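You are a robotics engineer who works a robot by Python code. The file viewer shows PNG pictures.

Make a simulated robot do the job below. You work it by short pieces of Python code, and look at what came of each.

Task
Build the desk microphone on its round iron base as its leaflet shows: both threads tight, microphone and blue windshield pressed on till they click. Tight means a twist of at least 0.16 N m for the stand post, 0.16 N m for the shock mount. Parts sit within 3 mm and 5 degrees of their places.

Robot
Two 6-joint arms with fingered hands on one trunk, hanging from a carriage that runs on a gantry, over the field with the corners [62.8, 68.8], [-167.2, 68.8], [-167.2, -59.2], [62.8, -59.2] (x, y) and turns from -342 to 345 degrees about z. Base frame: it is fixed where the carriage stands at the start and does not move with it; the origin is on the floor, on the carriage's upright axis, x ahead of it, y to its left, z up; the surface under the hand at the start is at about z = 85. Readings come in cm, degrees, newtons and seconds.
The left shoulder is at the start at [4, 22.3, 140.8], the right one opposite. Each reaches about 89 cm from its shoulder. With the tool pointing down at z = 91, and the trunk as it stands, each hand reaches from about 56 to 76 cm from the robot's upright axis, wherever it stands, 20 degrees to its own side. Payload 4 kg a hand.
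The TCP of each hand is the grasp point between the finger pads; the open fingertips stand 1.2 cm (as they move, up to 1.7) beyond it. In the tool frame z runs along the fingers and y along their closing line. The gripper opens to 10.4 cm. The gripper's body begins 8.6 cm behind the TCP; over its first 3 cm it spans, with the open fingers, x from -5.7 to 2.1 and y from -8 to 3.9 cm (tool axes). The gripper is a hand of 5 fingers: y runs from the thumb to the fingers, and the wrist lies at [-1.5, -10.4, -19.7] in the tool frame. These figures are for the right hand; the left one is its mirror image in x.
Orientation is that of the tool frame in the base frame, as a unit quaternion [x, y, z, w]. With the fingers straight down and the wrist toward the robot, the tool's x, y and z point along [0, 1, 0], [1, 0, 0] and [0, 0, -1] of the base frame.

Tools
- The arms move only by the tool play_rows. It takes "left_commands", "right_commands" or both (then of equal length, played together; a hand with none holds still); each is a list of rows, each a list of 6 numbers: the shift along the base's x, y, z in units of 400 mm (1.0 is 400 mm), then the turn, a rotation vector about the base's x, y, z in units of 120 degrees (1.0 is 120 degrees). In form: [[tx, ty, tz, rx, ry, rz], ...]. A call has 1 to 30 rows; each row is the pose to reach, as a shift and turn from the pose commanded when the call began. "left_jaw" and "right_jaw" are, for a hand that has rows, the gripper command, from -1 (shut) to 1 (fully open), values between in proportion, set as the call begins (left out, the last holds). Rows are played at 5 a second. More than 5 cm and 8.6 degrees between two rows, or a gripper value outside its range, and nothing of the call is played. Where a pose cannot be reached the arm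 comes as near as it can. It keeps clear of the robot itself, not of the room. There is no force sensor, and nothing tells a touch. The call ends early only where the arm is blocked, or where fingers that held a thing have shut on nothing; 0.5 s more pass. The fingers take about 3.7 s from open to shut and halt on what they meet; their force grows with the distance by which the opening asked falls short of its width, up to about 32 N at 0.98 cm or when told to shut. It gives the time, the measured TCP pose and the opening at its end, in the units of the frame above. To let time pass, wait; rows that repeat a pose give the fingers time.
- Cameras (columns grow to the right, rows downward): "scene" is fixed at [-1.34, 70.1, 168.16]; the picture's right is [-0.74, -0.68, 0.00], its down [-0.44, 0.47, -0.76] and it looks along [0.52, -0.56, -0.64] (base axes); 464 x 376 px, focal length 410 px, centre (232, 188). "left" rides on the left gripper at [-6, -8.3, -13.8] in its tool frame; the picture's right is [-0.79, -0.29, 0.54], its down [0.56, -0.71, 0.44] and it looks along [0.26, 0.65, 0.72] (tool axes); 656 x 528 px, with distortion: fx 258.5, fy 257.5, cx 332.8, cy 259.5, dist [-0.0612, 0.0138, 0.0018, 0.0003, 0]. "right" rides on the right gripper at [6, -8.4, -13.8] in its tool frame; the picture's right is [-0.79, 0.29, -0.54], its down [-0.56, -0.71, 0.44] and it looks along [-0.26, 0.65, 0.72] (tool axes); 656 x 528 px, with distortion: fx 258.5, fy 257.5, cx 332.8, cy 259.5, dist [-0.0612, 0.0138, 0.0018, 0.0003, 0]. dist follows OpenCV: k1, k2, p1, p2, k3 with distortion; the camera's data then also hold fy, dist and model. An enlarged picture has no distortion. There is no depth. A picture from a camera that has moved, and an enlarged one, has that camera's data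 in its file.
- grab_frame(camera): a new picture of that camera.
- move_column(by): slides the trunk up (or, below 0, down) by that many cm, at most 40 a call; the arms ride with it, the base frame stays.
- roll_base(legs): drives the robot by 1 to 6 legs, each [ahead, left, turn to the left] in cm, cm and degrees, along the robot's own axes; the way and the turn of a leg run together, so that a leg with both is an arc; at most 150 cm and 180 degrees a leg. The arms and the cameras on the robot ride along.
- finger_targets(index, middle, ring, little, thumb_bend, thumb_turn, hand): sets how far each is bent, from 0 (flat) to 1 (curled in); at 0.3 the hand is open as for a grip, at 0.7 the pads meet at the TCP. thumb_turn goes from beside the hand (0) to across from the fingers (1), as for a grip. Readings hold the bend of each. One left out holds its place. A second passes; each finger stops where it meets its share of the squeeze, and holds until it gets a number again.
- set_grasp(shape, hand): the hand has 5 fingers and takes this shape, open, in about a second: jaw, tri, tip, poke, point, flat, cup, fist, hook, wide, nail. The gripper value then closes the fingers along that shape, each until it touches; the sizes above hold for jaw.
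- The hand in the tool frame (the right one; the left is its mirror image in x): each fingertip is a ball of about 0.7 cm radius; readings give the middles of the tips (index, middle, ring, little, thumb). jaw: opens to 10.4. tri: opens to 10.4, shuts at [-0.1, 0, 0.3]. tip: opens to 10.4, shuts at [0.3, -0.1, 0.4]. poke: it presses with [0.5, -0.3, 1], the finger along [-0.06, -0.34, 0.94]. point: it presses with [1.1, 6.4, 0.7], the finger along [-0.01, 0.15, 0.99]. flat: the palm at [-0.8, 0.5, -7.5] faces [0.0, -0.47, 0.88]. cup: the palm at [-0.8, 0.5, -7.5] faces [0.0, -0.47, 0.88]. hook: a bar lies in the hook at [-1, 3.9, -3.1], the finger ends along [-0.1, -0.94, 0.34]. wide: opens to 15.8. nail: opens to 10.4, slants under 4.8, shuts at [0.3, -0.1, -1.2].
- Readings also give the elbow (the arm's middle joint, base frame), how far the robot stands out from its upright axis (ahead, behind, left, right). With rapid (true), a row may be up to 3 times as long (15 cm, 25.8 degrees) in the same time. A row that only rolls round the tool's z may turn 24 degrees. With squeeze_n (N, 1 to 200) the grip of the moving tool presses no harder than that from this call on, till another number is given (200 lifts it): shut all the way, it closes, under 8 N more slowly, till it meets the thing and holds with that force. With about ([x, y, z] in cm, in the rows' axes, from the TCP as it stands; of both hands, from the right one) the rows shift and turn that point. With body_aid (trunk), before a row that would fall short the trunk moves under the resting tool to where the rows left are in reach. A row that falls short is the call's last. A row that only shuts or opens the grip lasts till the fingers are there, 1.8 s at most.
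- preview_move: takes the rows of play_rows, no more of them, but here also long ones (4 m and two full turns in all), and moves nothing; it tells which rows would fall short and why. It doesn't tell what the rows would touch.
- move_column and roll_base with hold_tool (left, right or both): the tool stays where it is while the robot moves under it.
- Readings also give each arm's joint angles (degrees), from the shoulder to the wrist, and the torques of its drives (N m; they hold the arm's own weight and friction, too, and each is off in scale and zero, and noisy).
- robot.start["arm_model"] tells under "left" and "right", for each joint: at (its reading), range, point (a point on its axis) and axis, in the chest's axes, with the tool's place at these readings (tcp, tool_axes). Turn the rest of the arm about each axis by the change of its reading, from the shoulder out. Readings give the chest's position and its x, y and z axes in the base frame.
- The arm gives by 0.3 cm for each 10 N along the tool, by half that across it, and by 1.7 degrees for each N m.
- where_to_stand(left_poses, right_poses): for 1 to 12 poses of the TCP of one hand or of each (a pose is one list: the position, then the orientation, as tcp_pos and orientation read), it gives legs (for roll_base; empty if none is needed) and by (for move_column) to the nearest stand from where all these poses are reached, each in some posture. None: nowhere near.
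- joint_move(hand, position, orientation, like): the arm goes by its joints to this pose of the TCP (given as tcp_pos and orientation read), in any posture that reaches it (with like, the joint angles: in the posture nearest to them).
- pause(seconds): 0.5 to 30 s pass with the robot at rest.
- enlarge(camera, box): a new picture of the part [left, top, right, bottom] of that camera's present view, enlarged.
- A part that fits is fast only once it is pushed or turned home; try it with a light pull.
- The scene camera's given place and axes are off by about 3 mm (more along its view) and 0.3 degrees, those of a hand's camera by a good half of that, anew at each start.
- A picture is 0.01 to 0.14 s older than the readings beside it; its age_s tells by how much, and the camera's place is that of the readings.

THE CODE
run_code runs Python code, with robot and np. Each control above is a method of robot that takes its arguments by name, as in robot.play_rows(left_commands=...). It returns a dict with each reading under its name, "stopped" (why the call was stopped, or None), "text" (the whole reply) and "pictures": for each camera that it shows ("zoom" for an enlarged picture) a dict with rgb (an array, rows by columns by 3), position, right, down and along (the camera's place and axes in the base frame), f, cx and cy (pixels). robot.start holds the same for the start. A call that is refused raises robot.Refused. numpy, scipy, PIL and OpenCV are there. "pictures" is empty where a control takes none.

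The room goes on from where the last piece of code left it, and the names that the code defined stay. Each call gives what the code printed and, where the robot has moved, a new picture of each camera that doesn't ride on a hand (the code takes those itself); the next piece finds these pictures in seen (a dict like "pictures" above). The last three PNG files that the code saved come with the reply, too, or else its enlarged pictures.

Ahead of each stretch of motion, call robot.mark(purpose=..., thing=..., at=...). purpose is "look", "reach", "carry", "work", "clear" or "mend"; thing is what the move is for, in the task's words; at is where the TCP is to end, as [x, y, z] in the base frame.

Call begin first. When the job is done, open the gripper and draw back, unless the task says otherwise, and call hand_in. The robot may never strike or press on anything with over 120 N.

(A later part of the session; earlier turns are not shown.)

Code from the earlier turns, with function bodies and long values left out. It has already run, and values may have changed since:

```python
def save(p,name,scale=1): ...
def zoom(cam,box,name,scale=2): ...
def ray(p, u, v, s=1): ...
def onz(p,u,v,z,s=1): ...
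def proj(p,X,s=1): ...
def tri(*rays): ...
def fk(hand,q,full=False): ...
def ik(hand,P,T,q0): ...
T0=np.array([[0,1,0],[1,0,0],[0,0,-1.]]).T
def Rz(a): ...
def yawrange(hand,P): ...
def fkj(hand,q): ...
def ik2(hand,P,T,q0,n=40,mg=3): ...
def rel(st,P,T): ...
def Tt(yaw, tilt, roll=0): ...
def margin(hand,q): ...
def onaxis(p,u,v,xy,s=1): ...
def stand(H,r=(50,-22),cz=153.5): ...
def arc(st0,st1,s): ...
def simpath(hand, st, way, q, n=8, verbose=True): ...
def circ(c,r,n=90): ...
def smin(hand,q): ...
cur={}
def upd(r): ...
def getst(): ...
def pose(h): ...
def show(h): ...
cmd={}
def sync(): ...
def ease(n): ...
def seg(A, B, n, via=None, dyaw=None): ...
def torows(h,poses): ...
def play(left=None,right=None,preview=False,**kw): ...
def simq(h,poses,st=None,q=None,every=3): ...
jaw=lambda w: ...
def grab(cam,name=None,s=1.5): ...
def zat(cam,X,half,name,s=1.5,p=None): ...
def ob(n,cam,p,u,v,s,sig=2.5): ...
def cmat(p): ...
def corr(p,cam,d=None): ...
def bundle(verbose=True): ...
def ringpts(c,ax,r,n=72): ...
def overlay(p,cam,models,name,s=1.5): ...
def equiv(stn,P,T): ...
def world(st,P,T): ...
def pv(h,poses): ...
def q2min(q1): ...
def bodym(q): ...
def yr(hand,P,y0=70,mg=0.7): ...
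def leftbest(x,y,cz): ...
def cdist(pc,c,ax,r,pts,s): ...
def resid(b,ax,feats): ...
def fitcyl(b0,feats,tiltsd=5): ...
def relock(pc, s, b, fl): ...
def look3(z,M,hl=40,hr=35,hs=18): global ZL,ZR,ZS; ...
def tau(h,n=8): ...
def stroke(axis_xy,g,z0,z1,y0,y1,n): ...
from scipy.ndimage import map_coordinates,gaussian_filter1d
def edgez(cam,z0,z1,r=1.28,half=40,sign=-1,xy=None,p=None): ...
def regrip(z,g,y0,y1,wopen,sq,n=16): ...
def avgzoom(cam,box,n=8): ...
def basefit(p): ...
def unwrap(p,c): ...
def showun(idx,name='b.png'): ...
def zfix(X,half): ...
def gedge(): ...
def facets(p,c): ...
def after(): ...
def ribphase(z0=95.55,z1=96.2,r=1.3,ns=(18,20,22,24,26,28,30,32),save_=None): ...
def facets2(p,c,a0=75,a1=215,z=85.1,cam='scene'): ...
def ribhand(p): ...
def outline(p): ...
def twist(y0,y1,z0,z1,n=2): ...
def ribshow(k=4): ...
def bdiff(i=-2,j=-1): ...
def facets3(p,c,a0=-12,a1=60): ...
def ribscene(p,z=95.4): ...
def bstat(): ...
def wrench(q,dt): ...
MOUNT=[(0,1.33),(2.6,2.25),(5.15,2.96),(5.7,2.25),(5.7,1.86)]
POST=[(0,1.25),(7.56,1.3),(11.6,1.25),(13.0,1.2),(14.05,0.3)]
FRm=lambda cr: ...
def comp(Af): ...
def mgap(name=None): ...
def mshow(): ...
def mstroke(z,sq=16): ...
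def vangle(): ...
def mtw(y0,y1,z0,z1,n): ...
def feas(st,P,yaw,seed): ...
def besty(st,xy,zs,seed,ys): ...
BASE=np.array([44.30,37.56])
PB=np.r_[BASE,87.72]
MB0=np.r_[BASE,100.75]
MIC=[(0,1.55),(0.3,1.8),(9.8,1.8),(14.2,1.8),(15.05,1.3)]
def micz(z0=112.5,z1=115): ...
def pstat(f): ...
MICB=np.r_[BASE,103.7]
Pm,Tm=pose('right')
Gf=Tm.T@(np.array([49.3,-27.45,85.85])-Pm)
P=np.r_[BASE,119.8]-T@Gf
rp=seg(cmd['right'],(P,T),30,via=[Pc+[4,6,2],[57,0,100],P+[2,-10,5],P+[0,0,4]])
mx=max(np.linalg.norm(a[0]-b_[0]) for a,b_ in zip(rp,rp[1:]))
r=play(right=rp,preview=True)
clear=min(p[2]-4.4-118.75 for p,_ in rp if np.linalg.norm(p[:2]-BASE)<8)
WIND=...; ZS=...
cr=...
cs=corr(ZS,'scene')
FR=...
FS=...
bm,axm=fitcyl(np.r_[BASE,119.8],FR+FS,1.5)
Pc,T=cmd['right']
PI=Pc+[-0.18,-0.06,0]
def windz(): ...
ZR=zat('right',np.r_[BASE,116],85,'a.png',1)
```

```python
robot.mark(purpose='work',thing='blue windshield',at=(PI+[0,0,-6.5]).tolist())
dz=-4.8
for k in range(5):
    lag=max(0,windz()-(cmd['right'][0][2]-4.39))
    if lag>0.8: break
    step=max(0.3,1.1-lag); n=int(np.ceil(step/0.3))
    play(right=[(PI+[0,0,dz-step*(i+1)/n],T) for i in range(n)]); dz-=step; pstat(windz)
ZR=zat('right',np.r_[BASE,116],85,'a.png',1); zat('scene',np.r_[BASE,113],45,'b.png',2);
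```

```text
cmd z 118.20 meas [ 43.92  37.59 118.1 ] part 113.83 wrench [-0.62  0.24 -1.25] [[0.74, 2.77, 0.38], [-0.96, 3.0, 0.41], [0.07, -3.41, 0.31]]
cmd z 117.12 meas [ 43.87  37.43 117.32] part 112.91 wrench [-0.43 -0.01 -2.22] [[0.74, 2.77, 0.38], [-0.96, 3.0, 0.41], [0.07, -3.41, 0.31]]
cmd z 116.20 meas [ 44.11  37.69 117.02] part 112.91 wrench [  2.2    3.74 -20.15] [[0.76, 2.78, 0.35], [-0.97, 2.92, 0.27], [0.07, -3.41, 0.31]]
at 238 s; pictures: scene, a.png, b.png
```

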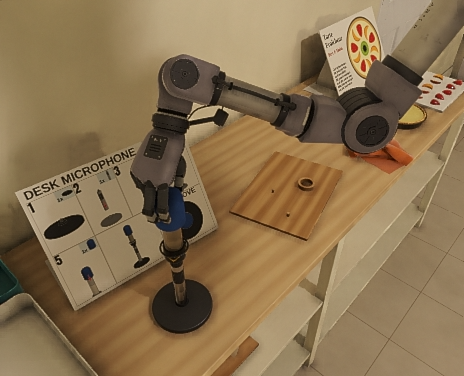

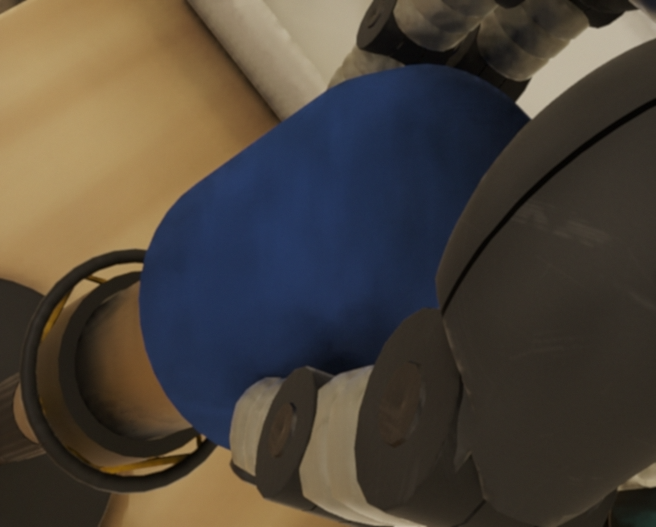

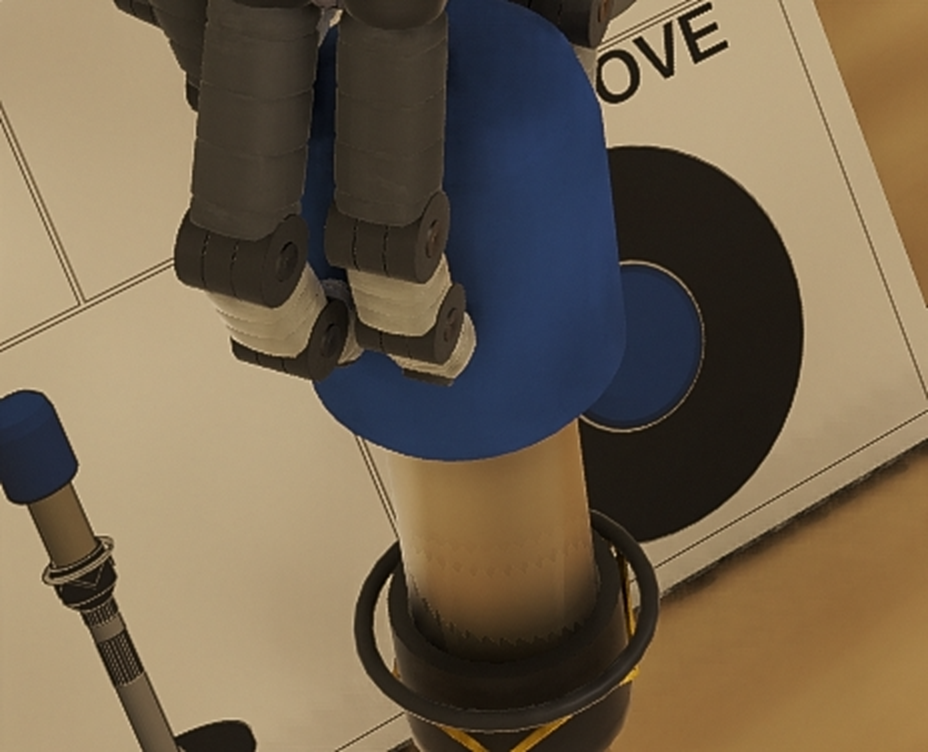

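```python
play(right=[(np.r_[PI[:2],z_],T) for z_ in(116.7,117.2,117.46)]); pstat(windz); show('right')
zat('right',np.r_[BASE,116],85,'a.png',1);
```

```text
cmd z 117.46 meas [ 43.96  37.57 117.21] part 112.89 wrench [-1.25 -1.58  3.9 ] [[0.76, 2.78, 0.35], [-1.04, 3.02, 0.4], [0.07, -3.41, 0.31]]
right [ 43.96  37.57 117.21] yaw 112.1 z [0.007, -0.003, -1.0] w 4.12 q [24.2, -8.9, 0.0, 87.4, 25.2, -95.3, -60.6] tau [16.04, -2.69, -0.23, 7.03, 0.24, 0.04, 0.06]
at 238 s; pictures: scene, a.png
```

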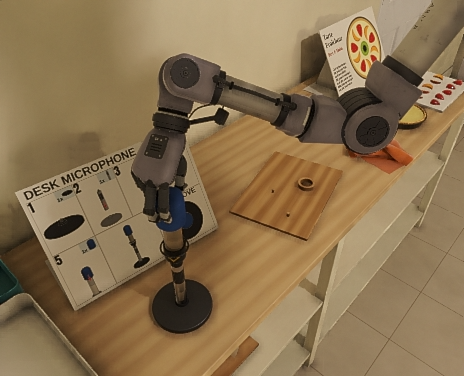

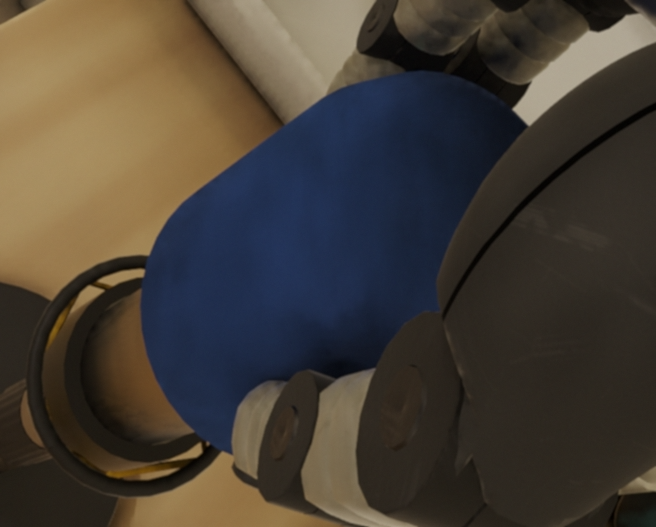

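```python
play(right=[(np.r_[PI[:2],117.54],T)]); pstat(windz); show('right')
zat('right',np.r_[BASE,116],85,'a.png',1);
```

```text
cmd z 117.54 meas [ 43.96  37.57 117.23] part 112.89 wrench [-1.91 -1.85  4.6 ] [[0.76, 2.78, 0.35], [-1.04, 3.02, 0.4], [0.07, -3.41, 0.31]]
right [ 43.96  37.57 117.23] yaw 112.1 z [0.007, -0.003, -1.0] w 4.12 q [24.2, -8.9, 0.0, 87.3, 25.3, -95.3, -60.6] tau [15.55, -3.03, -0.68, 8.01, 0.33, 0.09, 0.03]
at 239 s; pictures: scene, a.png
```

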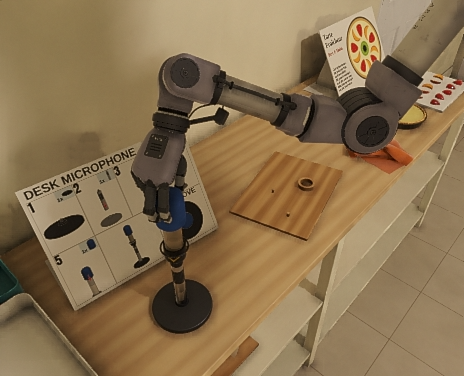

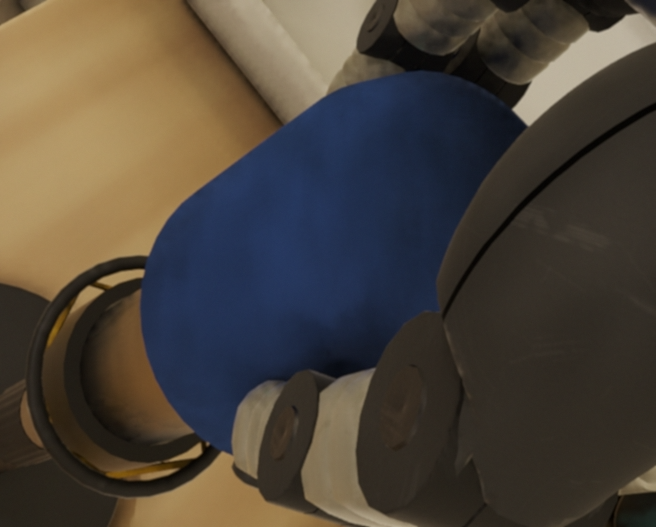

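```python
Pc=np.r_[PI[:2],117.25]; PE=np.array([47,14,122.])
robot.mark(purpose='clear',thing='blue windshield',at=PE.tolist())
play(right=[(Pc,T)]*4,right_jaw=1); print(cur['right_gripper_width'])
rp=seg((Pc,T),(PE,Rz(100)@T0),13,via=[Pc+[0,0,9],Pc+[0.5,-3,10.5]]); print([(p.round(1).tolist()) for p,_ in rp])
r=play(right=rp,preview=True)
if r['text'].startswith('every') and cur['right_gripper_width']>5.7:
    play(right=rp); show('right'); print('wind',windz()); bstat(); print('V',vangle())
    zf1=zat('scene',np.r_[BASE,104],105,'x.tif'); overlay(zf1,'scene',[(np.r_[BASE,112.9],[0,0,1],WIND[1:]),(MB0,[0,0,1],MOUNT[2:3]),(PB,[0,0,1],POST[:2])],'a.png',2.2)
    zf2=zat('left',np.r_[BASE,103],130,'b.png',1.5)
```

```text
7.26
[[43.9, 37.6, 118.4], [43.9, 37.5, 119.8], [44.0, 37.2, 121.3], [44.0, 36.7, 122.8], [44.2, 35.8, 124.0], [44.4, 34.4, 124.9], [44.6, 32.4, 125.3], [45.0, 29.9, 125.4], [45.4, 26.8, 125.0], [45.8, 23.4, 124.4], [46.2, 19.9, 123.6], [46.7, 16.7, 122.7], [47.0, 14.0, 122.0]]
every row is in reach
right fingertips at the last pose, as now bent (base frame): [[44.9, 19.2, 121.5], [47.0, 19.7, 121.5], [49.6, 13.8, 127.5], [51.3, 13.9, 128.3], [48.0, 8.5, 121.6]]
right [ 46.87  14.02 121.97] yaw 100.4 z [0.003, 0.006, -1.0] w 10.44 q [-5.2, 40.4, 0.0, 123.8, 64.0, -78.9, -33.1] tau [6.32, 8.38, -0.87, 4.88, -0.33, 0.63, -0.19]
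wind 112.91
[44.3  37.57] (6.94, 0.0031, 3.26) (95.241, 24, 0.0067, 6.06)
V 41.4
at 244 s; pictures: scene, a.png, b.png
```

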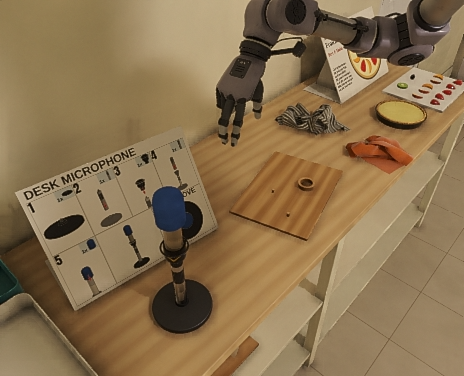

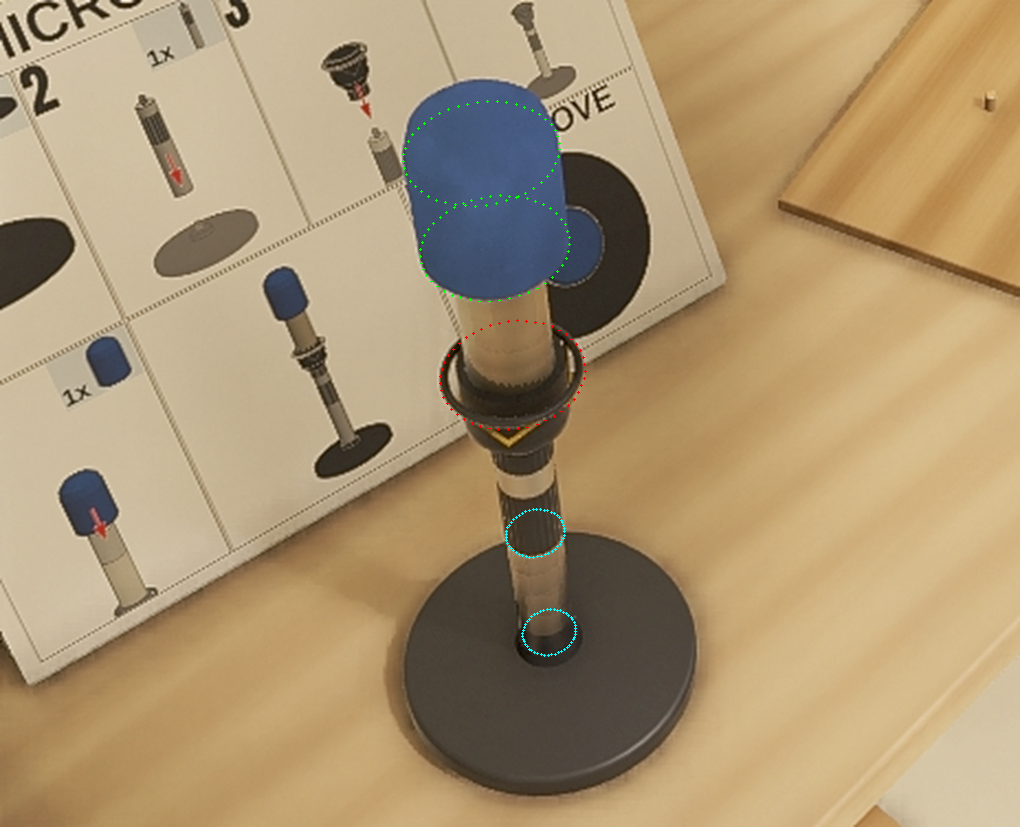

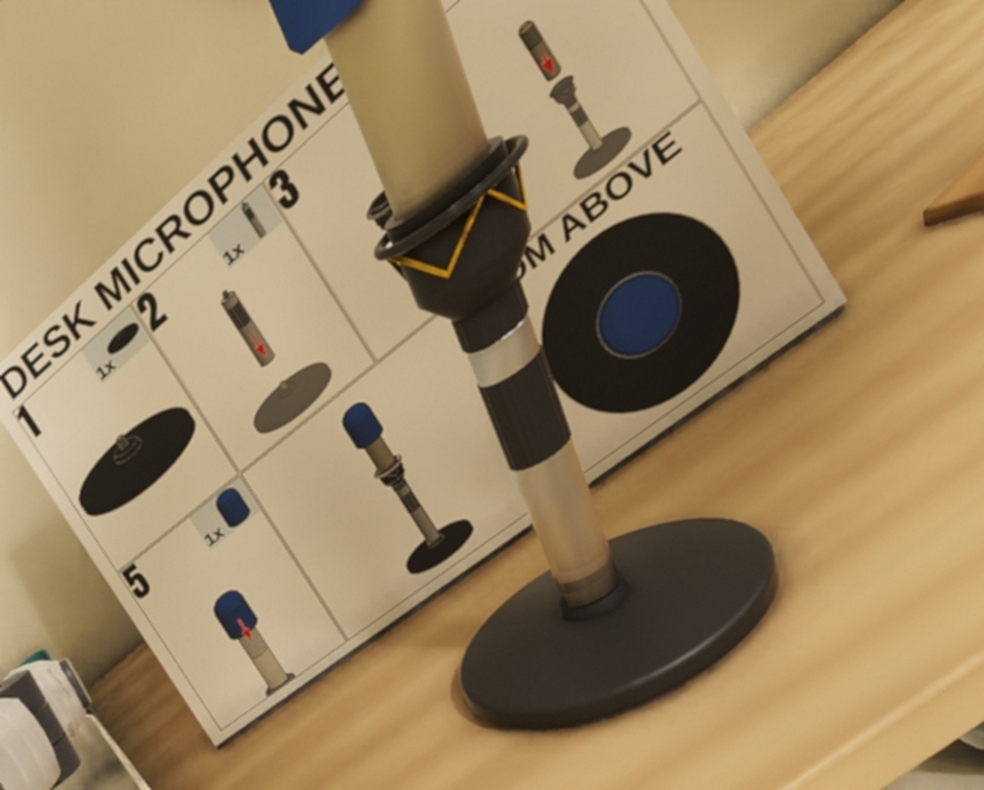

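Request:
hand_in()

```text
Handed in.
```

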